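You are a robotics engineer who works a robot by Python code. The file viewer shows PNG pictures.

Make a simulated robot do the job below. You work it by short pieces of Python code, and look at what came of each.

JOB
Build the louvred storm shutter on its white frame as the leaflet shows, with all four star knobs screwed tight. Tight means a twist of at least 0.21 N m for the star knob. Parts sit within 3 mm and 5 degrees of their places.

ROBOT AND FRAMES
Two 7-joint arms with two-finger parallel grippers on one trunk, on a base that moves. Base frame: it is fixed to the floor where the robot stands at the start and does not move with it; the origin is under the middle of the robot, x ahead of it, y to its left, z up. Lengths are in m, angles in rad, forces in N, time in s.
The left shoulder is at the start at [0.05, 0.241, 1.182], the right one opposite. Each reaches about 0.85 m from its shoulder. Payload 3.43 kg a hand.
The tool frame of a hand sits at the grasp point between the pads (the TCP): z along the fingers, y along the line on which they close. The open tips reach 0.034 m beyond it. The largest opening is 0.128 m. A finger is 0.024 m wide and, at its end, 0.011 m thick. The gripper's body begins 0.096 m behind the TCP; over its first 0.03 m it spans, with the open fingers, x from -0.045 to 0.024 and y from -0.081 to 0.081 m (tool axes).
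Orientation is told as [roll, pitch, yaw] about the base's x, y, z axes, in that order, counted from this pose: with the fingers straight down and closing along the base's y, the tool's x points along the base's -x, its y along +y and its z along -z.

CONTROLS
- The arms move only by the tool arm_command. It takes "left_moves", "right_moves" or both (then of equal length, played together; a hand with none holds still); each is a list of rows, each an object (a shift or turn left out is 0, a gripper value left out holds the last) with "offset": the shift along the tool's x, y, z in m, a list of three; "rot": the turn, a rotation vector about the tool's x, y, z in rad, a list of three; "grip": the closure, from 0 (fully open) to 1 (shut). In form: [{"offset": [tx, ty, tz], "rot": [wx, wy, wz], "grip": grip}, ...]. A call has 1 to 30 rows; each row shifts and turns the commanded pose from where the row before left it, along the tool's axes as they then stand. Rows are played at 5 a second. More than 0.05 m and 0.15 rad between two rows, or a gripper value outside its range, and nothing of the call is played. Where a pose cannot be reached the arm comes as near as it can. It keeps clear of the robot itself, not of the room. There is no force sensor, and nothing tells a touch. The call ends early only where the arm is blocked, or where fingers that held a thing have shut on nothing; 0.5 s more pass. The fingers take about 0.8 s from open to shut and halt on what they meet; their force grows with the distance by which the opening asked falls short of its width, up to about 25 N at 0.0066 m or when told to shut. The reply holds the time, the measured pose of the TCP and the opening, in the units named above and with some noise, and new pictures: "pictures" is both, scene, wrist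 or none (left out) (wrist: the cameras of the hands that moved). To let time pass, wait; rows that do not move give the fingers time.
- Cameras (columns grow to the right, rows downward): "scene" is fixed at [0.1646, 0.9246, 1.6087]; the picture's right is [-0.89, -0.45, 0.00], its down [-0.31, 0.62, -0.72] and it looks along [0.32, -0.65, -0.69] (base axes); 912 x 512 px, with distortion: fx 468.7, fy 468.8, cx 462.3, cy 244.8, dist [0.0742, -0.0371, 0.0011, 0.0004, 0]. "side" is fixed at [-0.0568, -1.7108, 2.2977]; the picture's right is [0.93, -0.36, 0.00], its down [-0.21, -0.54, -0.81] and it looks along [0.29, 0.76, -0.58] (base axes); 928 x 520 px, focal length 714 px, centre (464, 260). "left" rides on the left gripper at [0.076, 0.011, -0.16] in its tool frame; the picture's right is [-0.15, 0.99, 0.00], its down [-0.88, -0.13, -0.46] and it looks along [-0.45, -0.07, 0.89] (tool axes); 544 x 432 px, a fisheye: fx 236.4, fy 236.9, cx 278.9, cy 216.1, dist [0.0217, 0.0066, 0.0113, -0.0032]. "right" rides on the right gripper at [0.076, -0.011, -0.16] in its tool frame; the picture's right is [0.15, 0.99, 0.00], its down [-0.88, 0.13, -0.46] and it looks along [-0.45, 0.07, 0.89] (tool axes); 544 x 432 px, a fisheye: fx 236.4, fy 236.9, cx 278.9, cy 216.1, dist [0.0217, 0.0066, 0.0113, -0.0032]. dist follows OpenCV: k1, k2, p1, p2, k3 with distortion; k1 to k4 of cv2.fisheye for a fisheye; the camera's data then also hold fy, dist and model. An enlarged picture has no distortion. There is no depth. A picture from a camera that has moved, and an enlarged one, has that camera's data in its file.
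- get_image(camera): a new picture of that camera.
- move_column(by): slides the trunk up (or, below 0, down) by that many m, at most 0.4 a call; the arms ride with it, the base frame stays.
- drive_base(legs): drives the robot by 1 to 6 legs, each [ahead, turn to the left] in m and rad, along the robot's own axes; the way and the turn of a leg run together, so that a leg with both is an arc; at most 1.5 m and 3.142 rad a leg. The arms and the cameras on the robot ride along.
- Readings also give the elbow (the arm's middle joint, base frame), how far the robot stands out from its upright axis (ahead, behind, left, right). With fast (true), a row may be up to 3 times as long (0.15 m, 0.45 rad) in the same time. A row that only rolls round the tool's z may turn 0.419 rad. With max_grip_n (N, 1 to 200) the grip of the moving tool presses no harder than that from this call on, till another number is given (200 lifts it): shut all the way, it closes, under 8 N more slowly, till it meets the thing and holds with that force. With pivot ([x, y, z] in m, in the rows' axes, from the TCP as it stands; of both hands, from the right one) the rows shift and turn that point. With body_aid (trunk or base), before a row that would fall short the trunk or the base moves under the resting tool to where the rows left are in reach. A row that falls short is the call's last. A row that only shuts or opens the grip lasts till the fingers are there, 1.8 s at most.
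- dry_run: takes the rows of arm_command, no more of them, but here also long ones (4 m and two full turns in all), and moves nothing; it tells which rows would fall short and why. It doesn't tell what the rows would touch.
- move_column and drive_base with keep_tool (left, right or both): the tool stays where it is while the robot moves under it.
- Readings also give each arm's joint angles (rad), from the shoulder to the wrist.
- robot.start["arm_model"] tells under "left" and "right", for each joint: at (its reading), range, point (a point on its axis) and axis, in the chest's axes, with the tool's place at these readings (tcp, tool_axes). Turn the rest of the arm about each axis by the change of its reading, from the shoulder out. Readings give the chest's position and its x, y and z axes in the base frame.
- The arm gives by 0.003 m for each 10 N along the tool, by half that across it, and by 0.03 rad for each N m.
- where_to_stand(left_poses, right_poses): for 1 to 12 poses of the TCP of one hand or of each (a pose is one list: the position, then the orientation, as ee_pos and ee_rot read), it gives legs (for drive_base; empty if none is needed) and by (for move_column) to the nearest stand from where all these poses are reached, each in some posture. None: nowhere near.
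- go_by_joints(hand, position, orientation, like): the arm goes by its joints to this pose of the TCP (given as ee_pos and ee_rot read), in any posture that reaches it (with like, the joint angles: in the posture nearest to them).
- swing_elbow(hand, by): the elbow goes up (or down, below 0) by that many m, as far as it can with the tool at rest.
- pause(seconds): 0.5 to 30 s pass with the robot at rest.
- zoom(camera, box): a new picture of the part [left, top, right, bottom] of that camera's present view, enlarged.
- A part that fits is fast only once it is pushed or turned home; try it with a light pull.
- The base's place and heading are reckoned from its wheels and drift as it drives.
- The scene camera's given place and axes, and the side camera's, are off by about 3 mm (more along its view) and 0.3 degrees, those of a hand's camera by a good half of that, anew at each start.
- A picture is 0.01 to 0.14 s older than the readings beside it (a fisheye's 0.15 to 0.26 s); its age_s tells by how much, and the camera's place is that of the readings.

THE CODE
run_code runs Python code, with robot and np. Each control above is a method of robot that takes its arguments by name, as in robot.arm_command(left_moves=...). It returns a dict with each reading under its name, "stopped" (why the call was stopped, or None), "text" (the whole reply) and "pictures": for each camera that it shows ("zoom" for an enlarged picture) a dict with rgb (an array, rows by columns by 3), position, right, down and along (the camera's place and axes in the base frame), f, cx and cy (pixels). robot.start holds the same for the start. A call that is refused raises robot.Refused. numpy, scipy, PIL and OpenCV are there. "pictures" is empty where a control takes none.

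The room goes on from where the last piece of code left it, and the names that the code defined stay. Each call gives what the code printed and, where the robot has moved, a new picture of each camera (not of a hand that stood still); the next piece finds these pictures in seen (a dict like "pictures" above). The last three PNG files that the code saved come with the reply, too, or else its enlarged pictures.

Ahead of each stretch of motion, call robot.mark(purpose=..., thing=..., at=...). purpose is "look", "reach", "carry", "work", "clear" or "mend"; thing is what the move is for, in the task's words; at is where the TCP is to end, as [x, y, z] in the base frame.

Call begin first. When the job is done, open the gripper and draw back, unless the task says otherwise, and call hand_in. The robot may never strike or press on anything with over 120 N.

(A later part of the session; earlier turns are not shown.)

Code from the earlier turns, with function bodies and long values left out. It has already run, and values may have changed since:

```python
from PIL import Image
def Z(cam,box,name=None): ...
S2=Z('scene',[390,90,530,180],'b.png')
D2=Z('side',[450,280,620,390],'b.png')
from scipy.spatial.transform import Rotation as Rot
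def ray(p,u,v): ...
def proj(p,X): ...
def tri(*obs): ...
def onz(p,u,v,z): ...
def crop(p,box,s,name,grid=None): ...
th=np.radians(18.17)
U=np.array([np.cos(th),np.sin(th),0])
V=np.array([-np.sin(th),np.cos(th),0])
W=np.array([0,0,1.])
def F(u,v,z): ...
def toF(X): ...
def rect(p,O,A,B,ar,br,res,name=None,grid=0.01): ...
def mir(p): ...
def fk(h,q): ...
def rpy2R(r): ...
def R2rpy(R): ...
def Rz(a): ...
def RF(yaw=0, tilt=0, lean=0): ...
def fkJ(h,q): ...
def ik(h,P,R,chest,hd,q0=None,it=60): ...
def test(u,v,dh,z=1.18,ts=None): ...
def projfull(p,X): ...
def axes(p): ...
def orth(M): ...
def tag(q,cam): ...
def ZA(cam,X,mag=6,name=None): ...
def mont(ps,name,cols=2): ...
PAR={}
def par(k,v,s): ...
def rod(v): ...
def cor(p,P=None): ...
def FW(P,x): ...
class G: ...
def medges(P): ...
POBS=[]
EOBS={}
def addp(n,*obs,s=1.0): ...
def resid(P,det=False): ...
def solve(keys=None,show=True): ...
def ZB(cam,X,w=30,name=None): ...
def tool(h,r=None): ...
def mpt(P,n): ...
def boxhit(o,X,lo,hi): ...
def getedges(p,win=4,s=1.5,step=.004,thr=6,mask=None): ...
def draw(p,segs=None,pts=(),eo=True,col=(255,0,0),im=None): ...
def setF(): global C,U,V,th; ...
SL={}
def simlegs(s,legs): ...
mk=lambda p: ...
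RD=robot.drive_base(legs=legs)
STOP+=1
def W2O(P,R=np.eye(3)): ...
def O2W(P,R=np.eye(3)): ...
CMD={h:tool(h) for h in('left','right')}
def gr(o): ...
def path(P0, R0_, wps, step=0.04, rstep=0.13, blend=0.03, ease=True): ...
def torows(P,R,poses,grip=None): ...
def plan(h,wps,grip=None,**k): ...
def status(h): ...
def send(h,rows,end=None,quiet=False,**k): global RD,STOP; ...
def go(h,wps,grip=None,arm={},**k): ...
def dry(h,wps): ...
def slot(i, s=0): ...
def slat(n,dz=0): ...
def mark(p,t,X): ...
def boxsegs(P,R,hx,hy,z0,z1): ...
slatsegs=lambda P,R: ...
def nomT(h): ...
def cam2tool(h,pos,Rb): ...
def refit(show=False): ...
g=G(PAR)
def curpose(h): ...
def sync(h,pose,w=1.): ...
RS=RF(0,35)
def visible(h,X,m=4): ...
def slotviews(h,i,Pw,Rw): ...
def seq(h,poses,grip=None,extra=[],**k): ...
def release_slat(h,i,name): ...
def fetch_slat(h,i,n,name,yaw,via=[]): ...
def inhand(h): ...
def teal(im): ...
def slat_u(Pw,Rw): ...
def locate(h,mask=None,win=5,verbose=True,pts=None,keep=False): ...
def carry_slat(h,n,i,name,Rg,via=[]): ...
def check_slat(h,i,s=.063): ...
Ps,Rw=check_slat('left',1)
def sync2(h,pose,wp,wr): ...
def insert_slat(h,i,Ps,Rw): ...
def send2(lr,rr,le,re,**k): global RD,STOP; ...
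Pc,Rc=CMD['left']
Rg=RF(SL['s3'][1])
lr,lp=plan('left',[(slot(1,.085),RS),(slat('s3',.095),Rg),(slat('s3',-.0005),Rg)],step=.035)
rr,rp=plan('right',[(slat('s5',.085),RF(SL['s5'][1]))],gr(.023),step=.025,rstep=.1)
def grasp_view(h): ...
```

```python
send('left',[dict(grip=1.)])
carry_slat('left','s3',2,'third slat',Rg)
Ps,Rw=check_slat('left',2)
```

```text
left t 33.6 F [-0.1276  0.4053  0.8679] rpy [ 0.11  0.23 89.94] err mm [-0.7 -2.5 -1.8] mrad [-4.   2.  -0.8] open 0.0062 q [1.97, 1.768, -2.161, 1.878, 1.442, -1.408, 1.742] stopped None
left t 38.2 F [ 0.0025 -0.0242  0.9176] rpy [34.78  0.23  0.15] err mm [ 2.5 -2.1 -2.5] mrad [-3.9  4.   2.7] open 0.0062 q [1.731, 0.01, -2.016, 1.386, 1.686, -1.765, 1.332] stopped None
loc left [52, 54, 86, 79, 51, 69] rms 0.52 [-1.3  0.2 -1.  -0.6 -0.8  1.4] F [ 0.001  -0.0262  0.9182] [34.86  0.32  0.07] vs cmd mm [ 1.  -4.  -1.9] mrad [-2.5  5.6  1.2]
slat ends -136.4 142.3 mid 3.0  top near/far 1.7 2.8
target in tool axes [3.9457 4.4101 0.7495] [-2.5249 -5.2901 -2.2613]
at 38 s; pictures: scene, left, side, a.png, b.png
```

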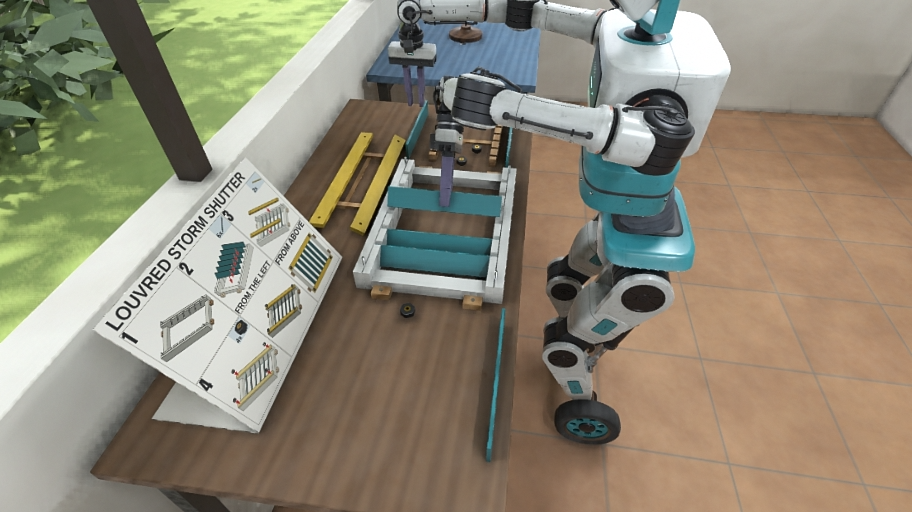

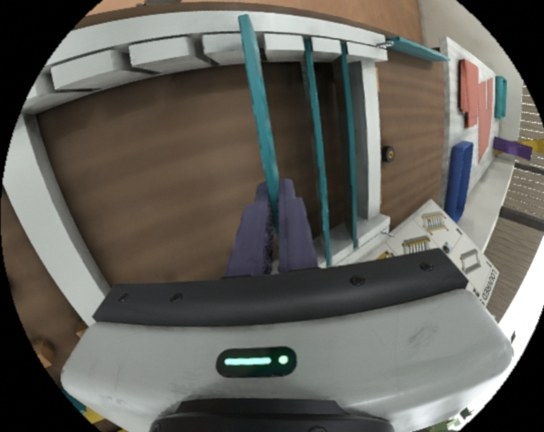

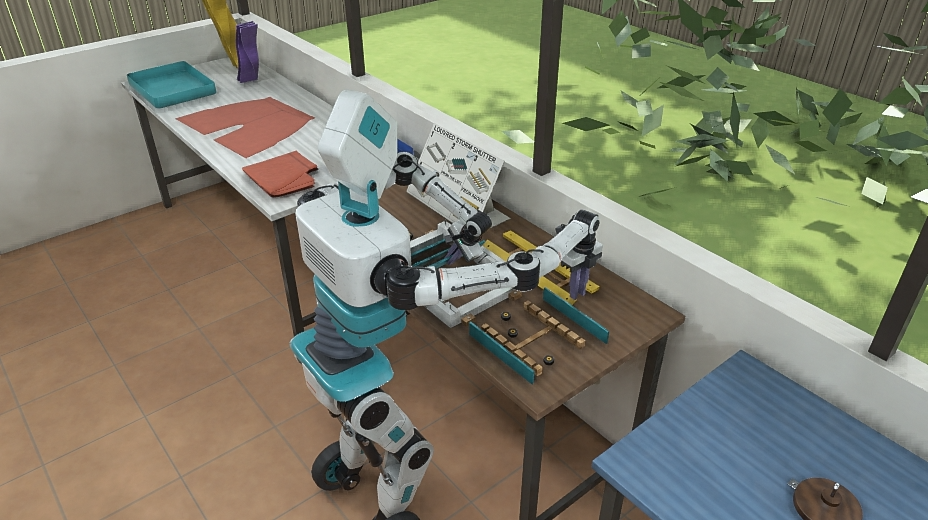

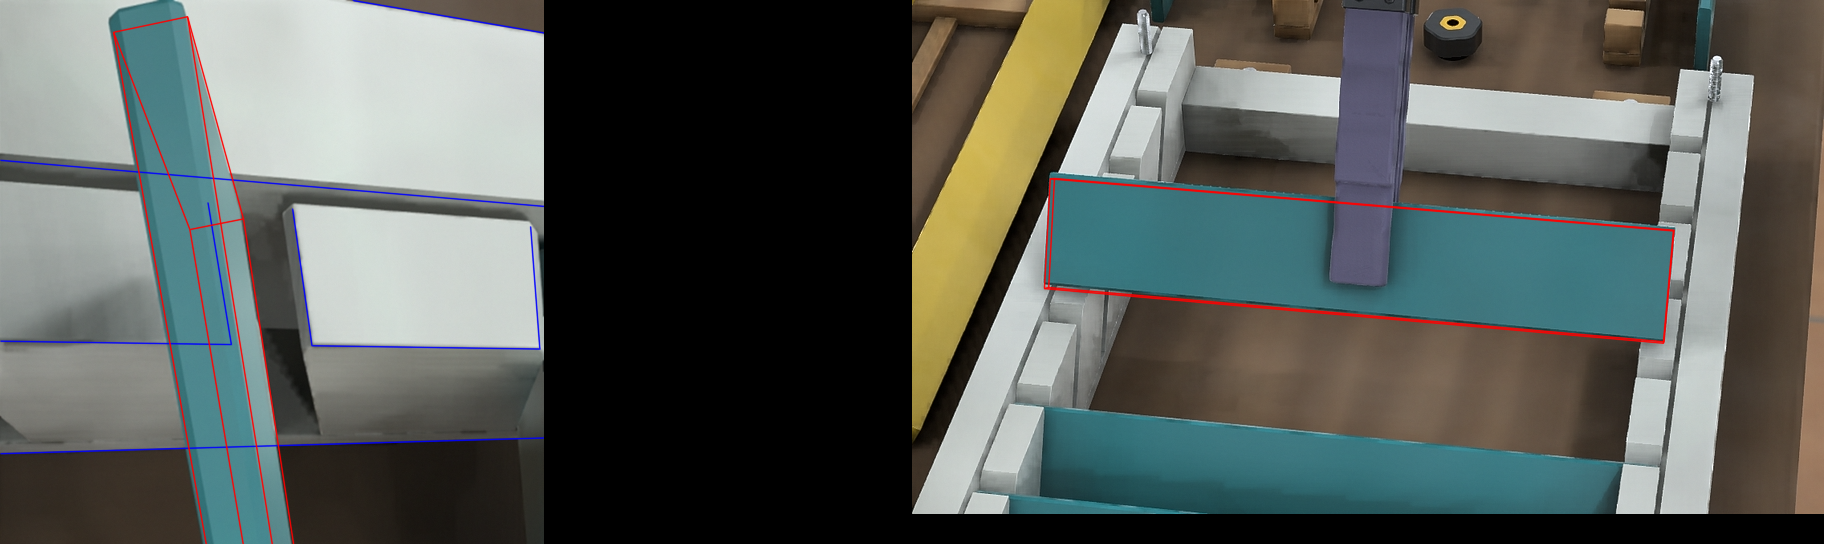

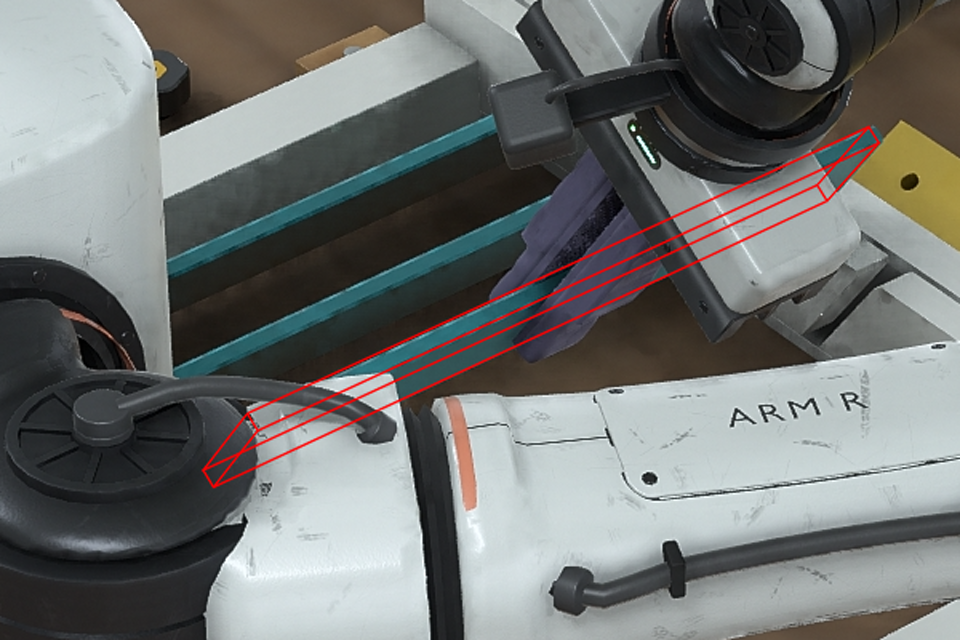

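```python
def check_slat(h,i,s=.063):
    Pw,Rw=locate(h);du,tops,c=slat_u(Pw,Rw);Ps=Pw-Rw[:,0]*du-Rw[:,2]*(np.mean(tops)-.0005)
    check_slat.off=(du,np.mean(tops)-.0005)
    sg=boxsegs(Ps,Rw,.139,.0035,0,.049);vm=(g.va+g.vb)/2-i*g.pitch
    a=ZB(h,W2O(F(-.13,vm,.875))[0],30)
    mont([draw(c,sg),draw(a,sg,im=draw(a,col=(0,0,255)))],'a.png')
    check_slat.err=Rw.T@(slot(i,s)-Ps),Rot.from_matrix(Rw.T@RS).as_rotvec()
    print('target in tool axes',check_slat.err[0]*1000,check_slat.err[1]*1000)
    return Ps,Rw
sync2('left',(Ps-Rw[:,2]*.0017,Rw),.9,.6)
seq('left',[(slot(2,s),RS) for s in(.061,.058)])
Ps,Rw=check_slat('left',2,.058)
```

```text
left t 38.9 F [-0.0021 -0.0165  0.9135] rpy [34.89 -0.4   0.15] err mm [-2.1  2.8 -2.5] mrad [-1.9 -7.   2.7] open 0.0062 q [1.733, 0.037, -2.023, 1.431, 1.672, -1.754, 1.356] stopped None
loc left [44, 34, 44, 43, 47, 65] rms 0.39 [-0.7  0.6 -2.3 -0.7  1.4  2.7] F [-0.0017 -0.0187  0.915 ] [34.97 -0.36 -0.01] vs cmd mm [-1.7  0.6 -0.9] mrad [-0.6 -6.3 -0.1]
slat ends -136.8 142.1 mid 2.7  top near/far 1.3 1.9
target in tool axes [0.9561 0.0611 0.0251] [-0.5663  5.2171  3.5348]
at 39 s; pictures: scene, left, side, a.png
```

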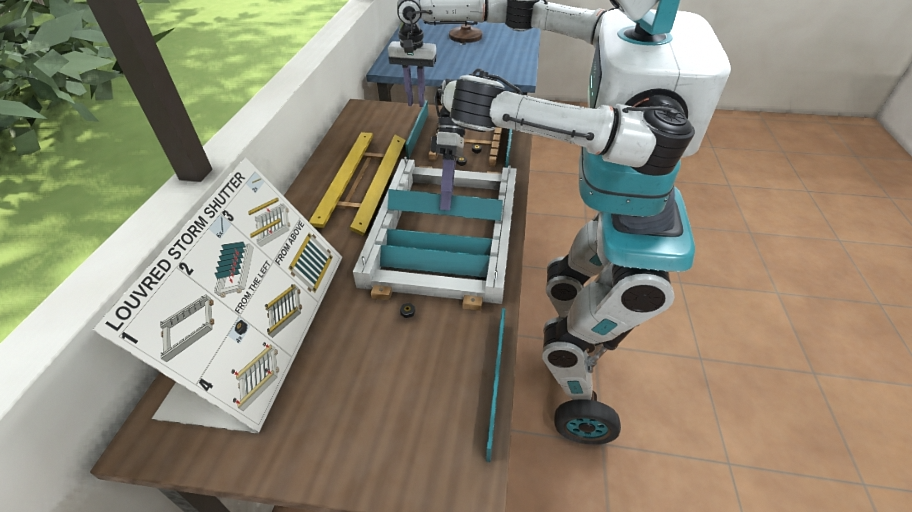

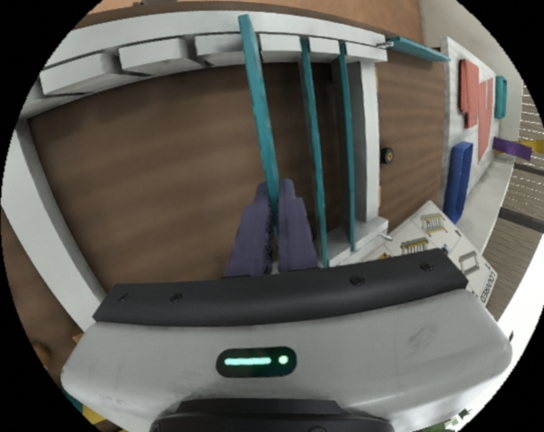

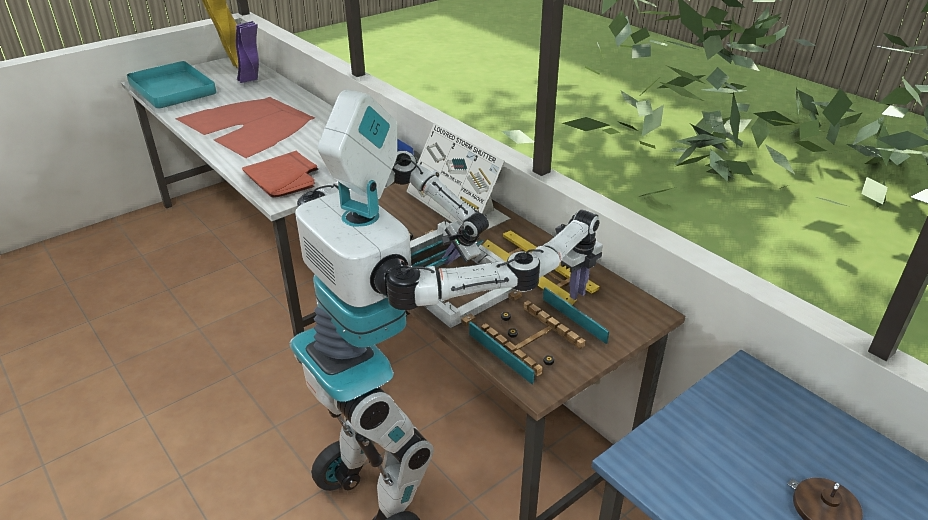

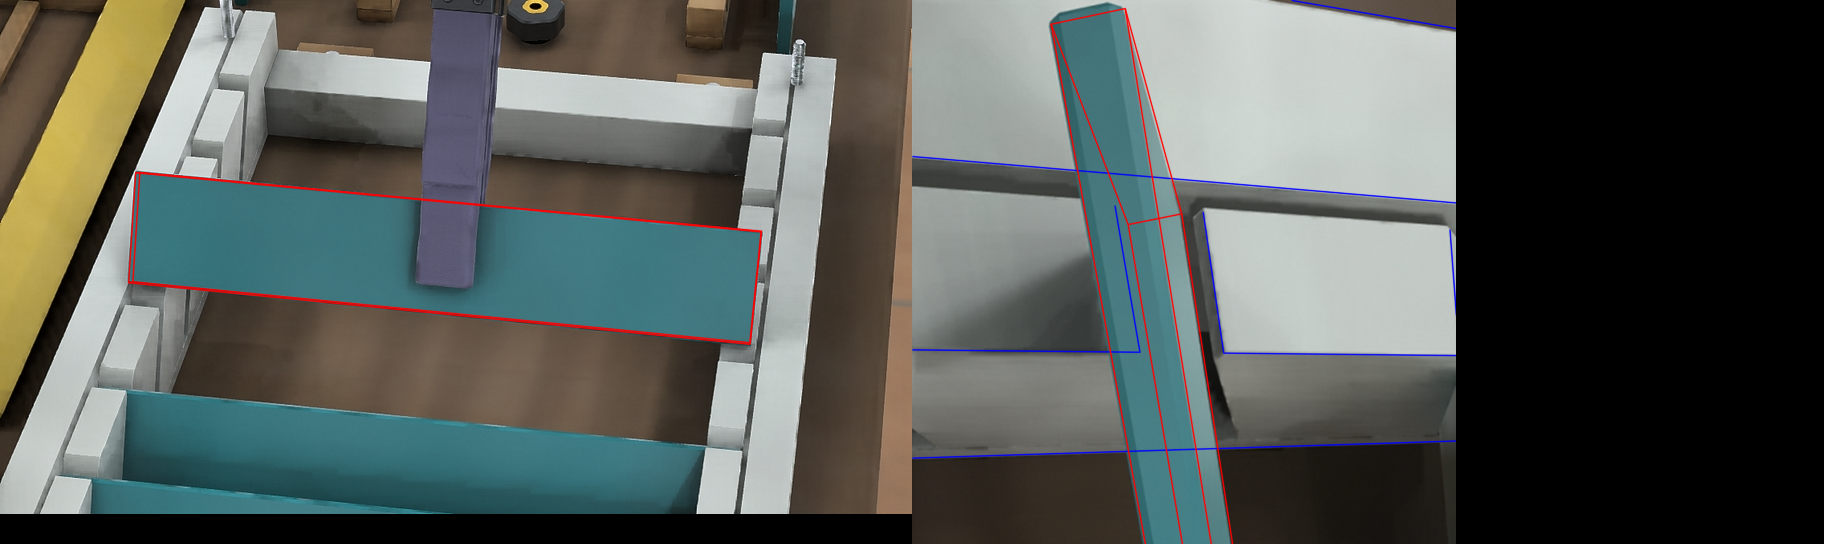

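```python
def insert_slat(h,i,Ps,Rw,s0=.058):
    sync2(h,(Ps,Rw),.7,.5)
    seq(h,[(slot(i,s),RS) for s in(.059,.055,.051,.046,.040) if s<s0])
    Pw,Rw=locate(h);du,tops,c=slat_u(Pw,Rw);lag=(Rw.T@(slot(i,.040)-Pw))[2]+np.array(tops)-.0005;print('lag',lag)
    if lag.max()>.003: Image.fromarray(c['rgb']).save('c.png');raise RuntimeError('not entered')
    seq(h,[(slot(i,s),RS) for s in(.032,.023,.015,.008,.002,-.0008)])
    Pw,Rw=locate(h);print('left to seat',Rw.T@(slot(i,-.001)-Pw)*1000)
    c=ZA('scene',slot(i),5);a=ZB(h,W2O(slot(i)-U*.13)[0],30);mont([c,a],'a.png')
    sync2(h,(Pw,Rw),.8,.5)
insert_slat('left',2,Ps,Rw)
```

```text
left t 40.1 F [-0.0025 -0.0051  0.8987] rpy [34.72  0.17  0.15] err mm [-2.5  3.8 -2.5] mrad [-4.9  3.   2.7] open 0.0062 q [1.723, 0.056, -2.059, 1.445, 1.667, -1.712, 1.349] stopped None
loc left [41, 30, 41, 45, 54] rms 0.42 [-2.4 -0.5 -2.4 -1.1  1.5  3.9] F [-0.0024 -0.008   0.9008] [34.76  0.26  0.07] vs cmd mm [-2.4  1.  -0.4] mrad [-4.2  4.5  1.2]
slat ends -135.8 143.1 mid 3.7  top near/far 0.2 1.0
lag [-0.0012 -0.0004]
left t 41.5 F [-0.004   0.0168  0.866 ] rpy [34.72  0.17  0.15] err mm [-4.   2.4 -1.8] mrad [-4.9  3.   2.7] open 0.0062 q [1.67, 0.105, -2.103, 1.477, 1.606, -1.658, 1.361] stopped None
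loc left [13, 6, 36, 43, 16] rms 0.55 [-1.3 -1.4 -1.5 -0.8  1.1  0.7] F [-0.0034  0.0158  0.8669] [34.73  0.16  0.09] vs cmd mm [-3.4  1.4 -0.9] mrad [-4.7  2.7  1.5]
left to seat [-3.3597 -0.6259 -1.335 ]
at 42 s; pictures: scene, left, side, a.png
```

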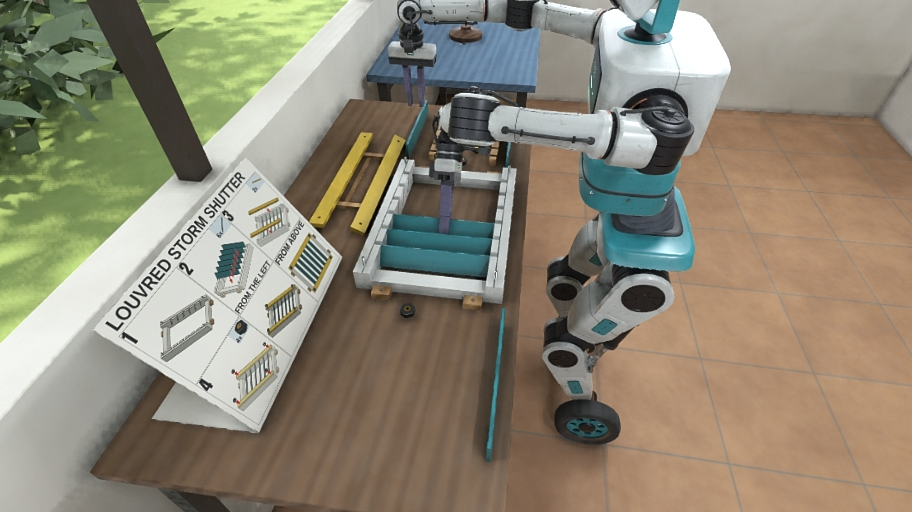

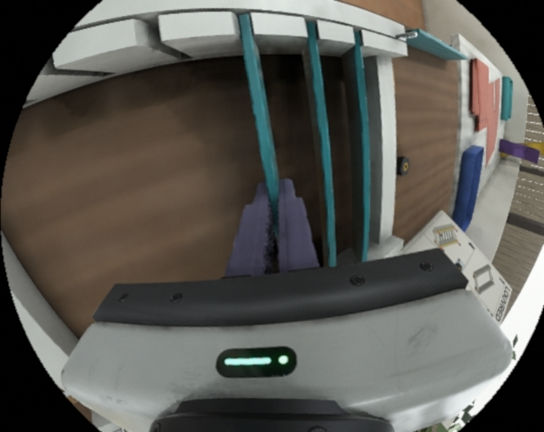

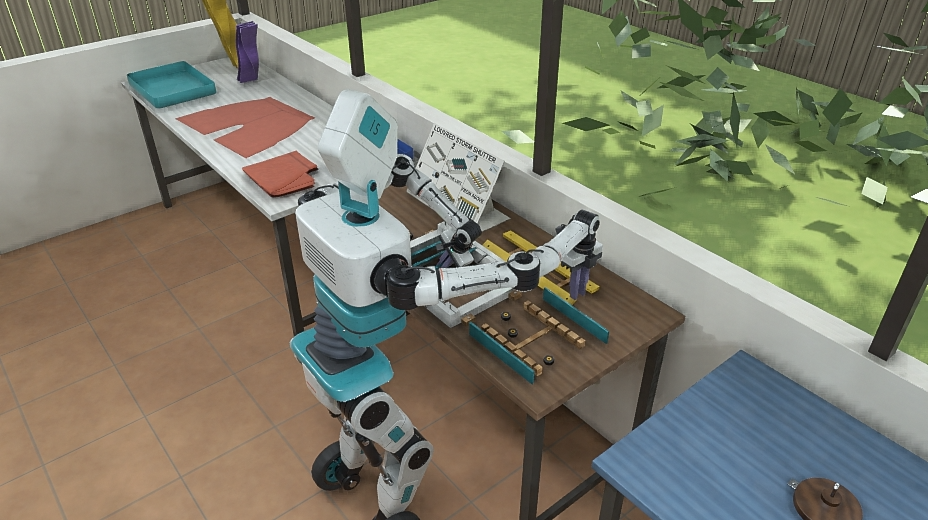

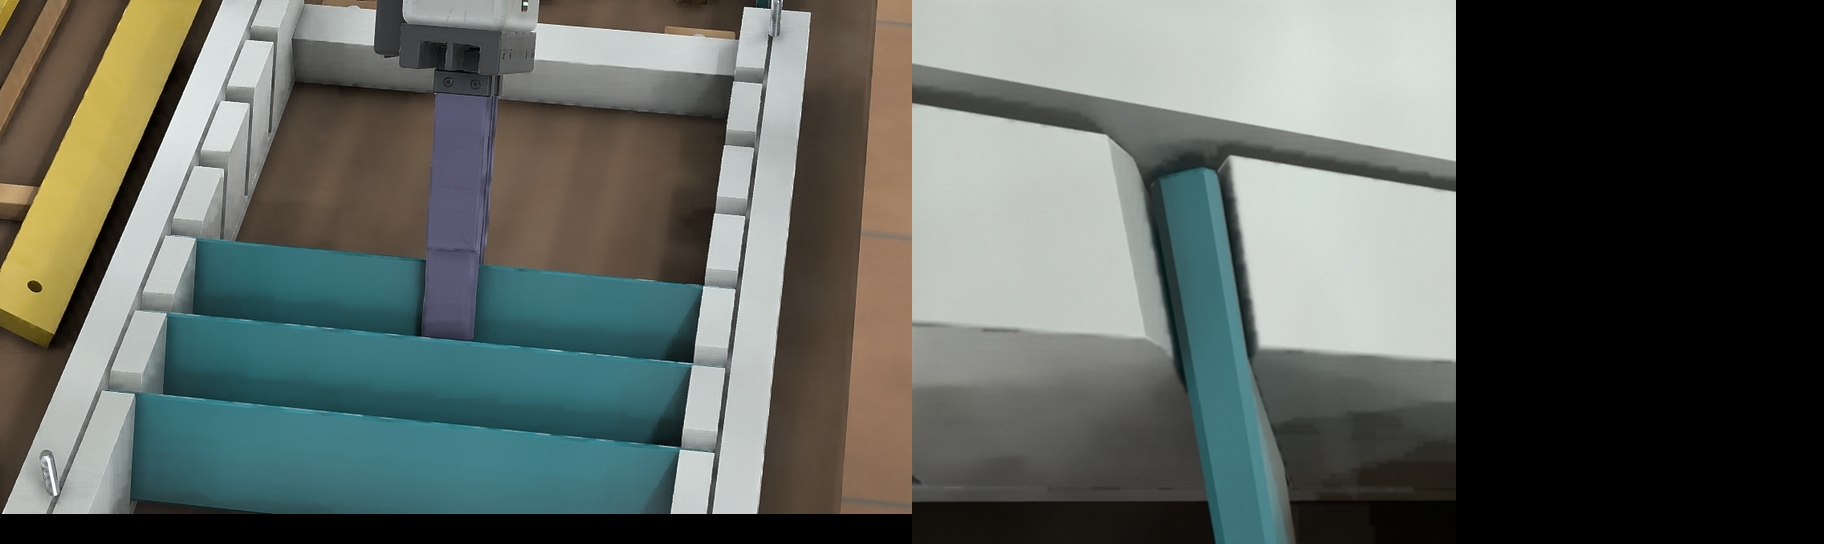

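```python
release_slat('left',2,'third slat')
def fetch_slat(h,i,n,name,via=[],d=np.zeros(3)):
    Rg=RF(SL[n][1]);mark('reach',name,slat(n))
    go(h,([(slot(i,.085),RS)] if i is not None else [])+via+[(slat(n,.095)+d,Rg),(slat(n,-.0005)+d,Rg)],step=.035);return Rg
Rg=fetch_slat('left',2,'s4','fourth slat',d=V*.002+W*.0005)
grasp_view('left')
```

```text
left t 46.7 F [-0.1679  0.4168  0.8704] rpy [-0.06 -0.29 90.11] err mm [-1.7  3.3  0.2] mrad [ 5.  -1.   5.5] open 0.023 q [2.0, 1.937, -2.124, 1.963, 1.372, -1.489, 1.676] stopped None
[-0.1673  0.4172  0.8702]
at 47 s; pictures: scene, left, side, a.png
```

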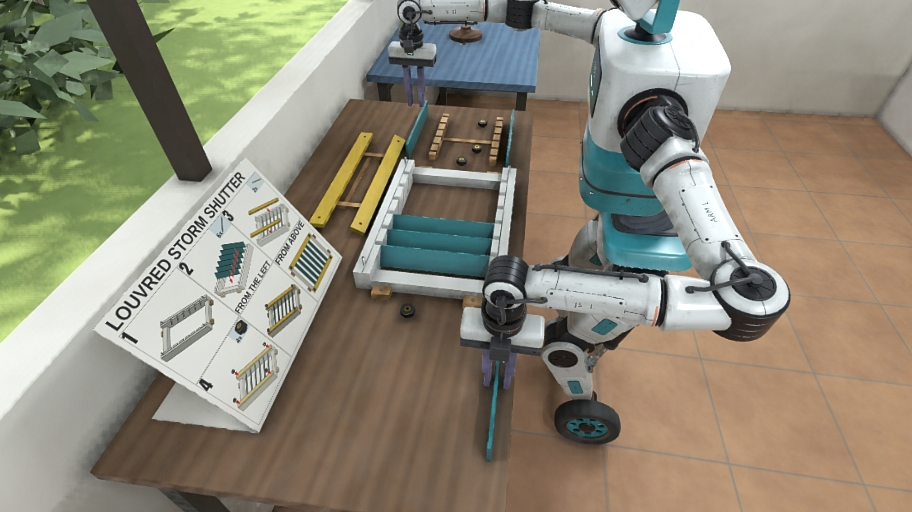

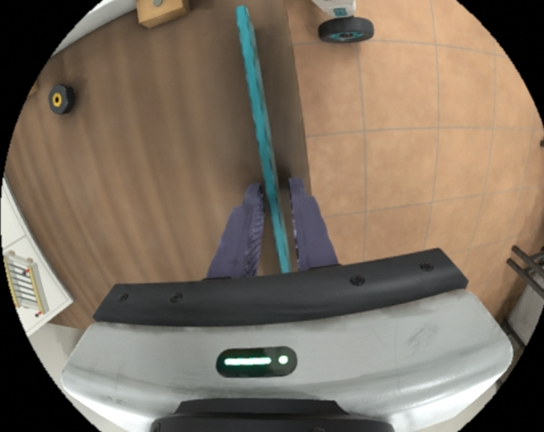

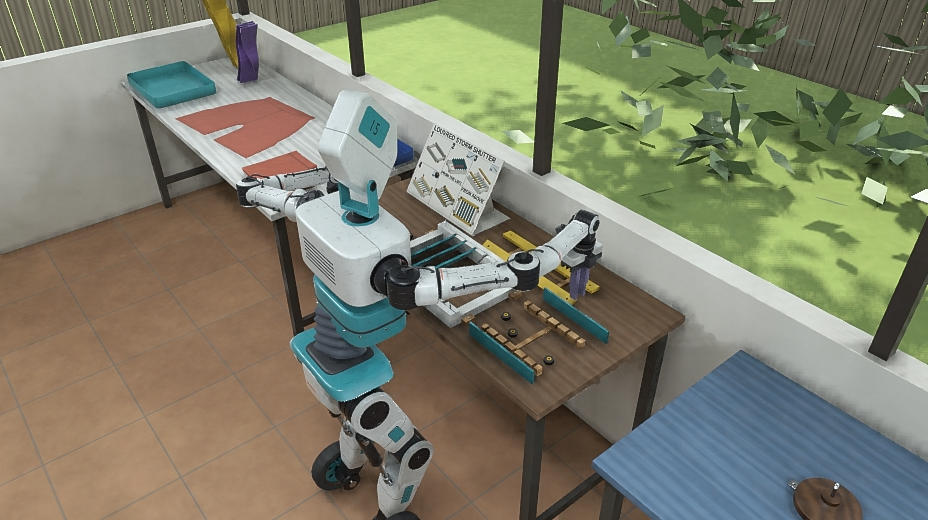

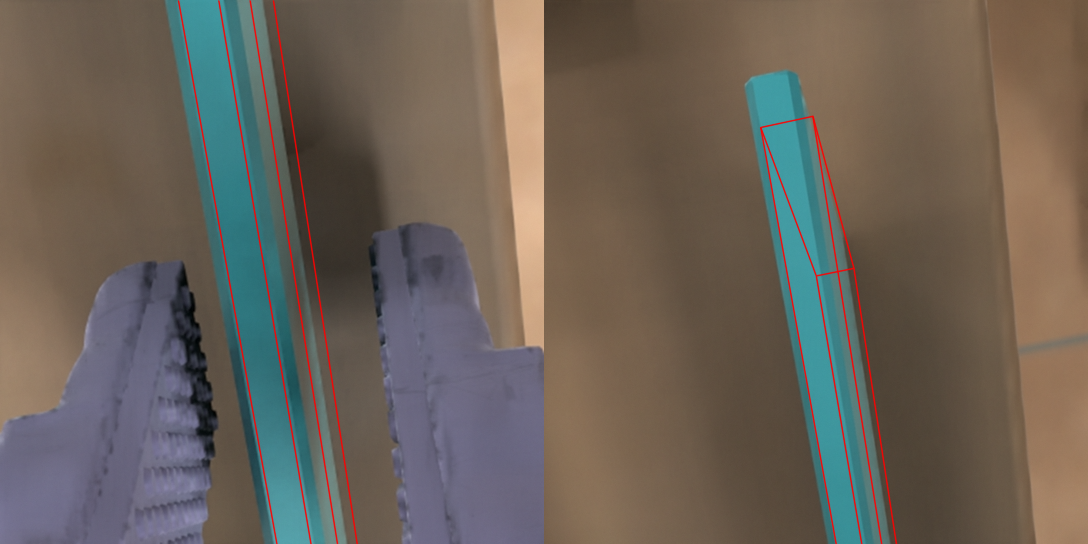

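```python
sync2('left',inhand('left'),.8,.5)
send('left',[dict(grip=1.)])
def carry_slat(h,i,name,du=0,via=[]):
    mark('carry',name,slot(i));P,R=O2W(*CMD[h])
    go(h,[(P+W*.12,R)]+via+[(slot(i,.105)-U*du,RS),(slot(i,.063)-U*du,RS)],step=.035,rstep=.11)
    Pc,Rc=CMD[h];CMD[h]=(Pc+U*du,Rc)
carry_slat('left',3,'fourth slat',-.0055)
Ps,Rw=check_slat('left',3)
```

```text
left t 47.7 F [-0.1665  0.4161  0.8709] rpy [-0.06 -0.29 90.11] err mm [ 0.6 -0.4  0.7] mrad [ 3.2 -0.5  3.1] open 0.0061 q [2.0, 1.937, -2.121, 1.965, 1.372, -1.494, 1.676] stopped None
left t 52.5 F [ 0.0056 -0.0787  0.9216] rpy [34.95  0.06  0.15] err mm [ 0.1 -0.4  1.5] mrad [-0.9  1.   2.7] open 0.0061 q [1.737, -0.176, -2.047, 1.173, 1.766, -1.768, 1.285] stopped None
loc left [71, 62, 68, 118, 92, 98, 89] rms 0.47 [-1.1  2.  -4.4  1.3 -1.8  1.1] F [ 0.0044 -0.0814  0.9237] [34.94  0.15  0.1 ] vs cmd mm [ 4.4 -3.2  3.7] mrad [-1.1  2.6  1.8]
slat ends -142.7 136.1 mid -3.3  top near/far -2.7 -3.3
target in tool axes [1.0507 0.5104 1.3518] [-1.0973 -3.1615 -0.0601]
at 52 s; pictures: scene, left, side, a.png
```

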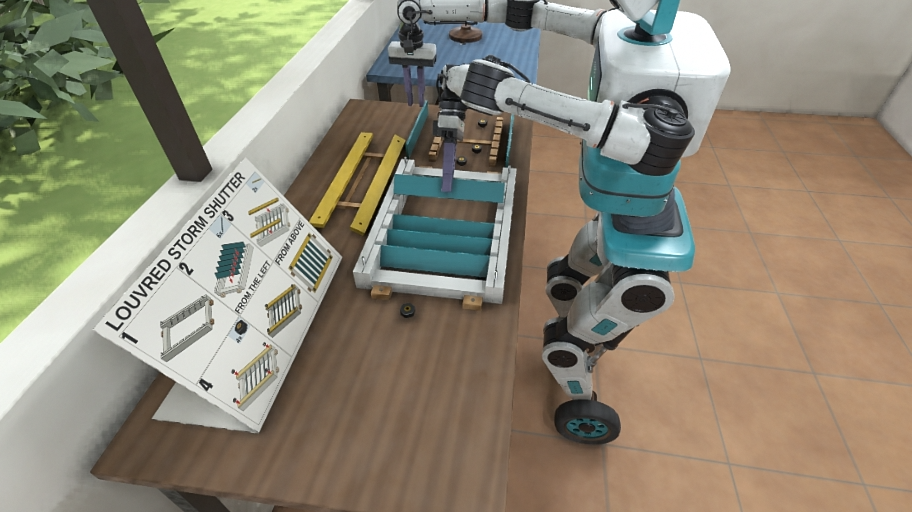

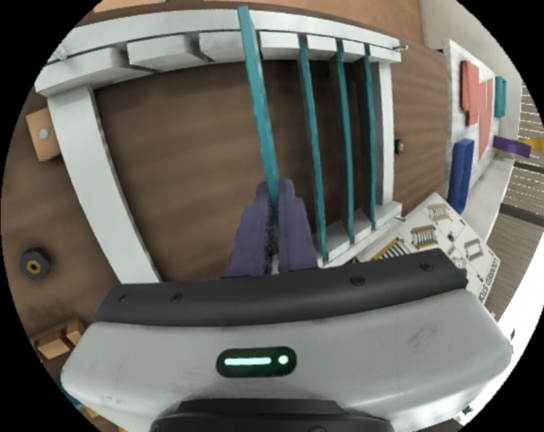

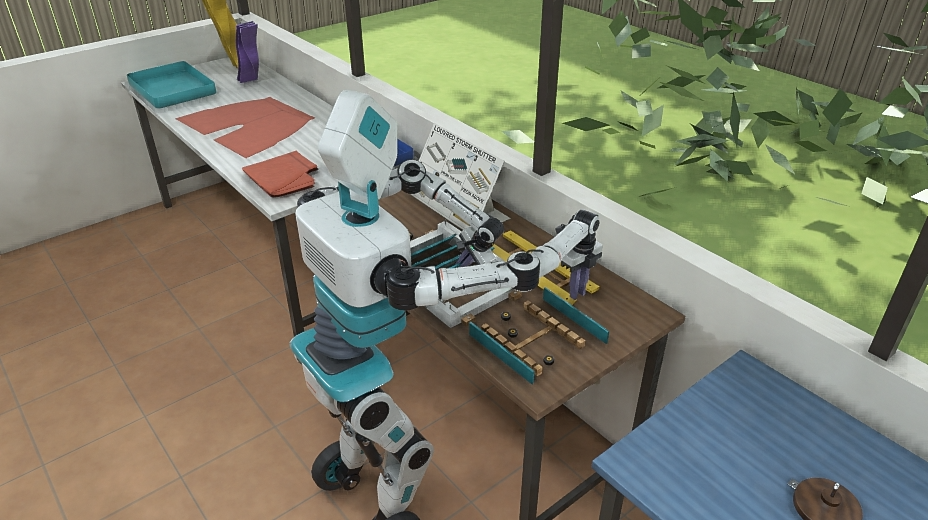

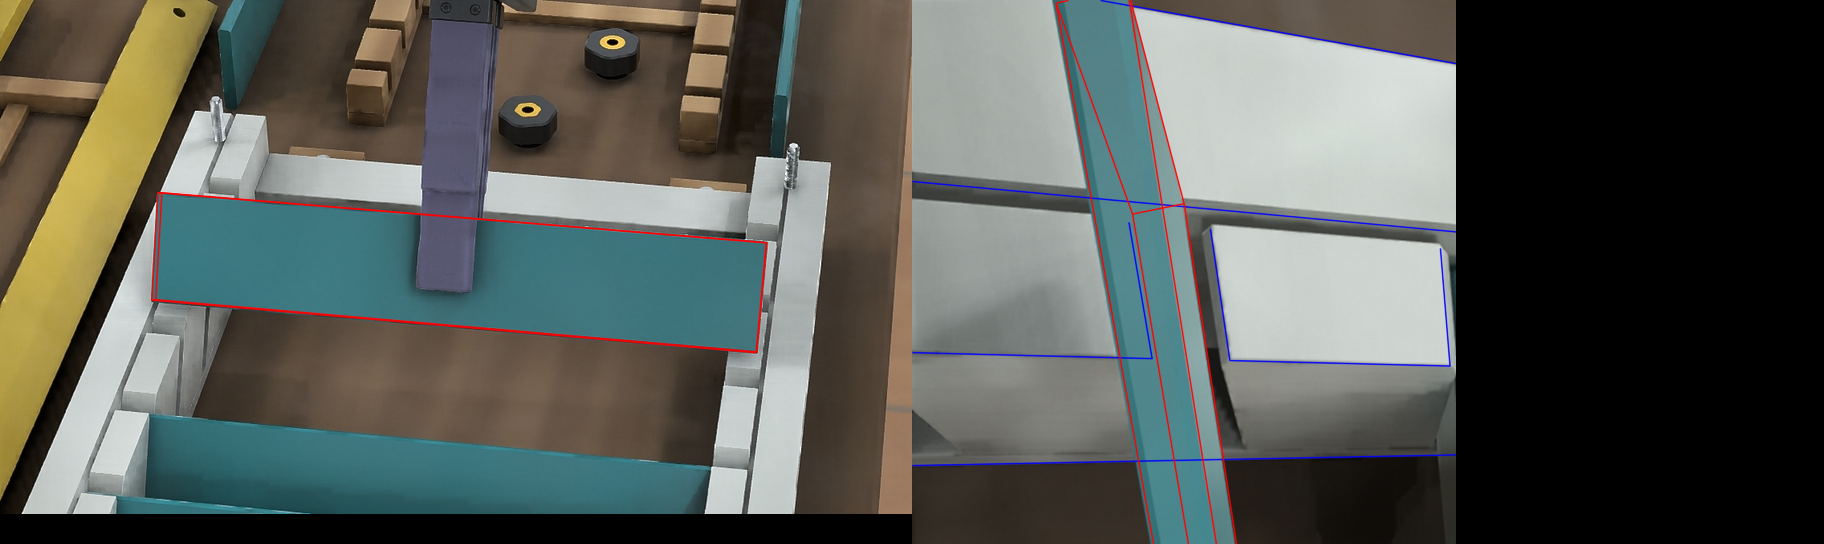

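```python
insert_slat('left',3,Ps,Rw,.063)
```

```text
left t 53.8 F [ 0.0053 -0.0645  0.9016] rpy [35.01 -0.17 -0.25] err mm [5.3 0.6 0.4] mrad [ 0.1 -3.  -4.3] open 0.0061 q [1.709, -0.141, -2.07, 1.218, 1.733, -1.731, 1.3] stopped None
loc left [56, 32, 58, 117, 89, 79, 78] rms 0.50 [-1.   0.1 -1.2  0.4 -0.3  1.4] F [ 0.0044 -0.0659  0.902 ] [35.   -0.03 -0.27] vs cmd mm [ 4.4 -0.8  0.8] mrad [ 0.  -0.5 -4.8]
slat ends -142.9 136.2 mid -3.4  top near/far -0.2 -0.6
lag [ 0.0004 -0.    ]
left t 55.3 F [ 0.0035 -0.0417  0.8692] rpy [34.95 -0.11 -0.19] err mm [ 3.5 -0.   1.4] mrad [-0.9 -2.  -3.3] open 0.0061 q [1.66, -0.086, -2.108, 1.276, 1.681, -1.674, 1.326] stopped None
loc left [23, 26, 66, 49, 46] rms 0.35 [-1.3 -1.9 -0.6 -0.6  2.4 -0.2] F [ 0.0027 -0.0422  0.8681] [35.04 -0.1  -0.28] vs cmd mm [ 2.7 -0.5  0.3] mrad [ 0.6 -1.8 -4.8]
left to seat [2.744  0.2247 0.7318]
at 55 s; pictures: scene, left, side, a.png
```

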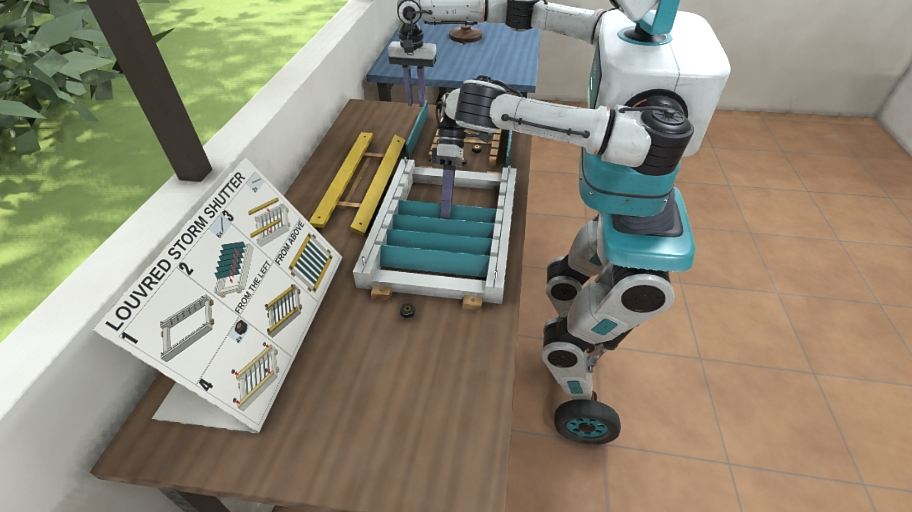

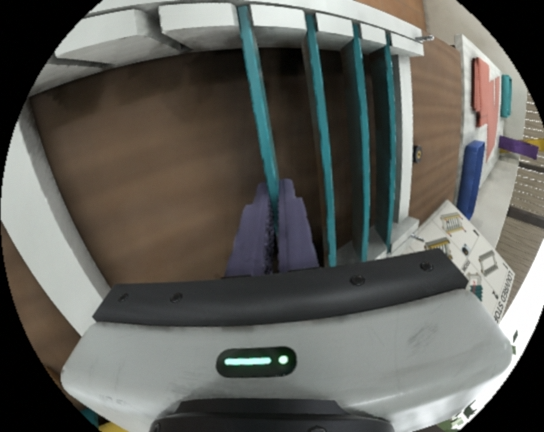

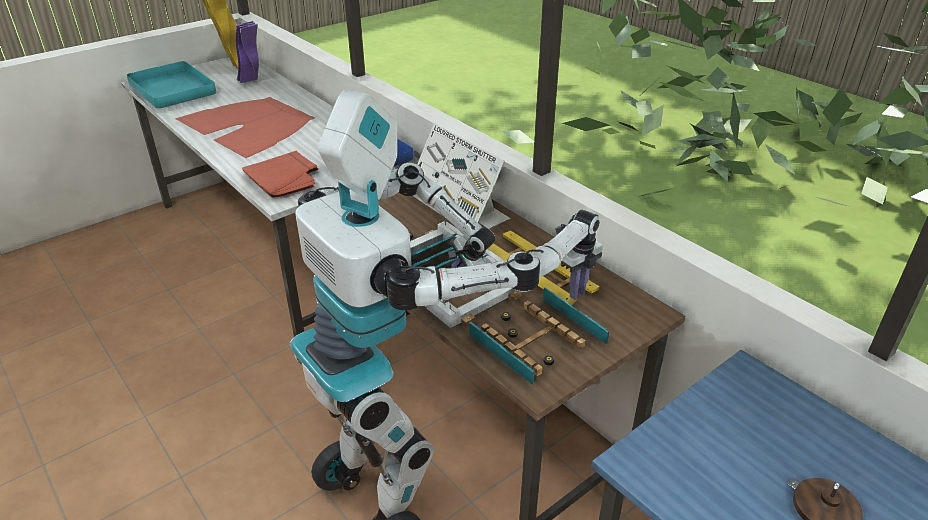

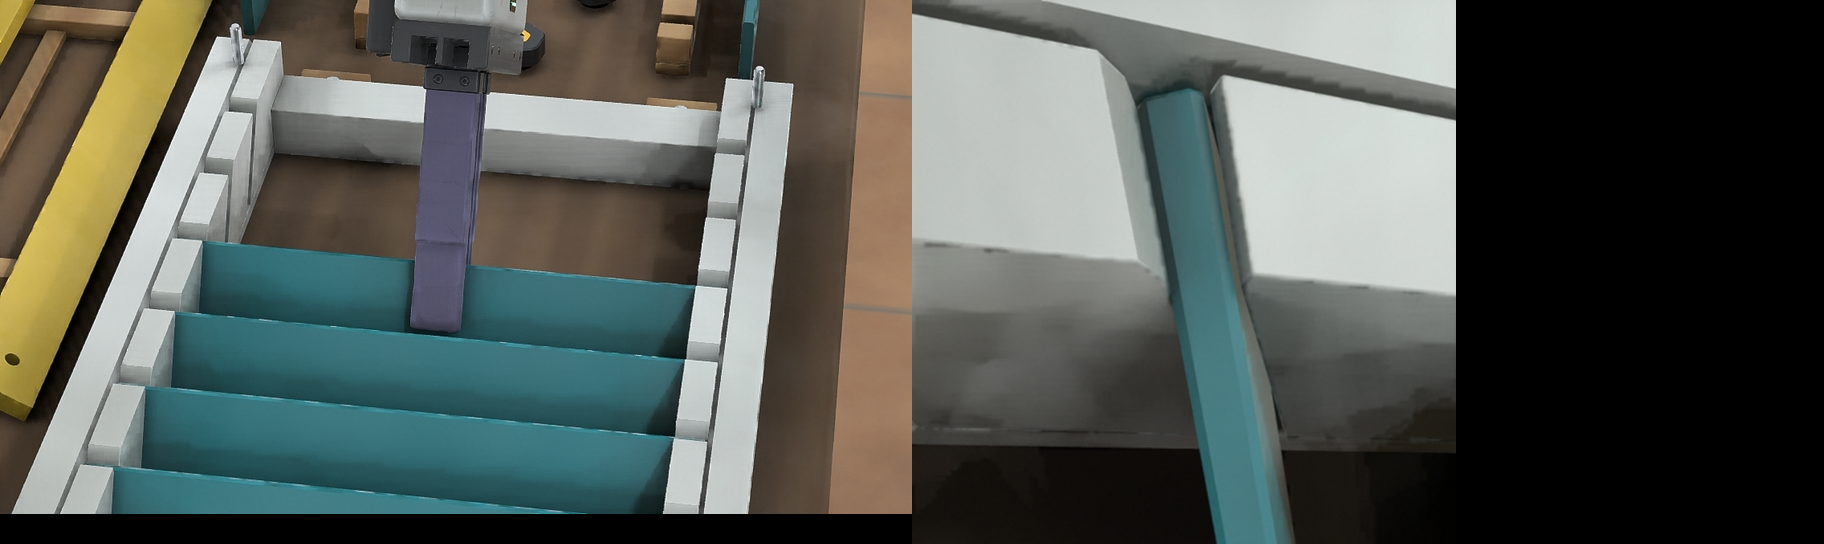

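```python
Pw,Rw=inhand('right')
q1=ZB('right',W2O(F(.21,-.36,.84))[0],28);q2=ZB('right',W2O(F(.317,-.36,.843))[0],28);q3=ZB('right',W2O(F(.166,-.302,.869))[0],28)
q4=ZB('right',W2O(PAR['#k1'])[0],28);q5=ZB('right',W2O(PAR['#k2'])[0],28);q6=ZB('right',W2O(PAR['#k3'])[0],28)
mont([draw(q1,[],[PAR['#h1b']]),q2,draw(q3,slatsegs(slat('s5',-.0005),RF(SL['s5'][1]))),draw(q4,[],[PAR['#k1']]),draw(q5,[],[PAR['#k2']]),draw(q6,[],[PAR['#k3']])],'a.png',3)
q7=ZA('scene',F(.26,.03,.84));q8=ZA('scene',F(.26,-.36,.84));q9=ZA('side',F(.26,.03,.84))
q7=crop(q7,(256,107,656,407),2,None);q8=crop(q8,(256,107,656,407),2,None);q9=crop(q9,(264,110,664,410),2,None);q10=crop(D2,(480,0,880,300),2,None)
mont([q7,q8,q9,q10],'b.png')
```

```text
at 55 s; pictures: a.png, b.png
```

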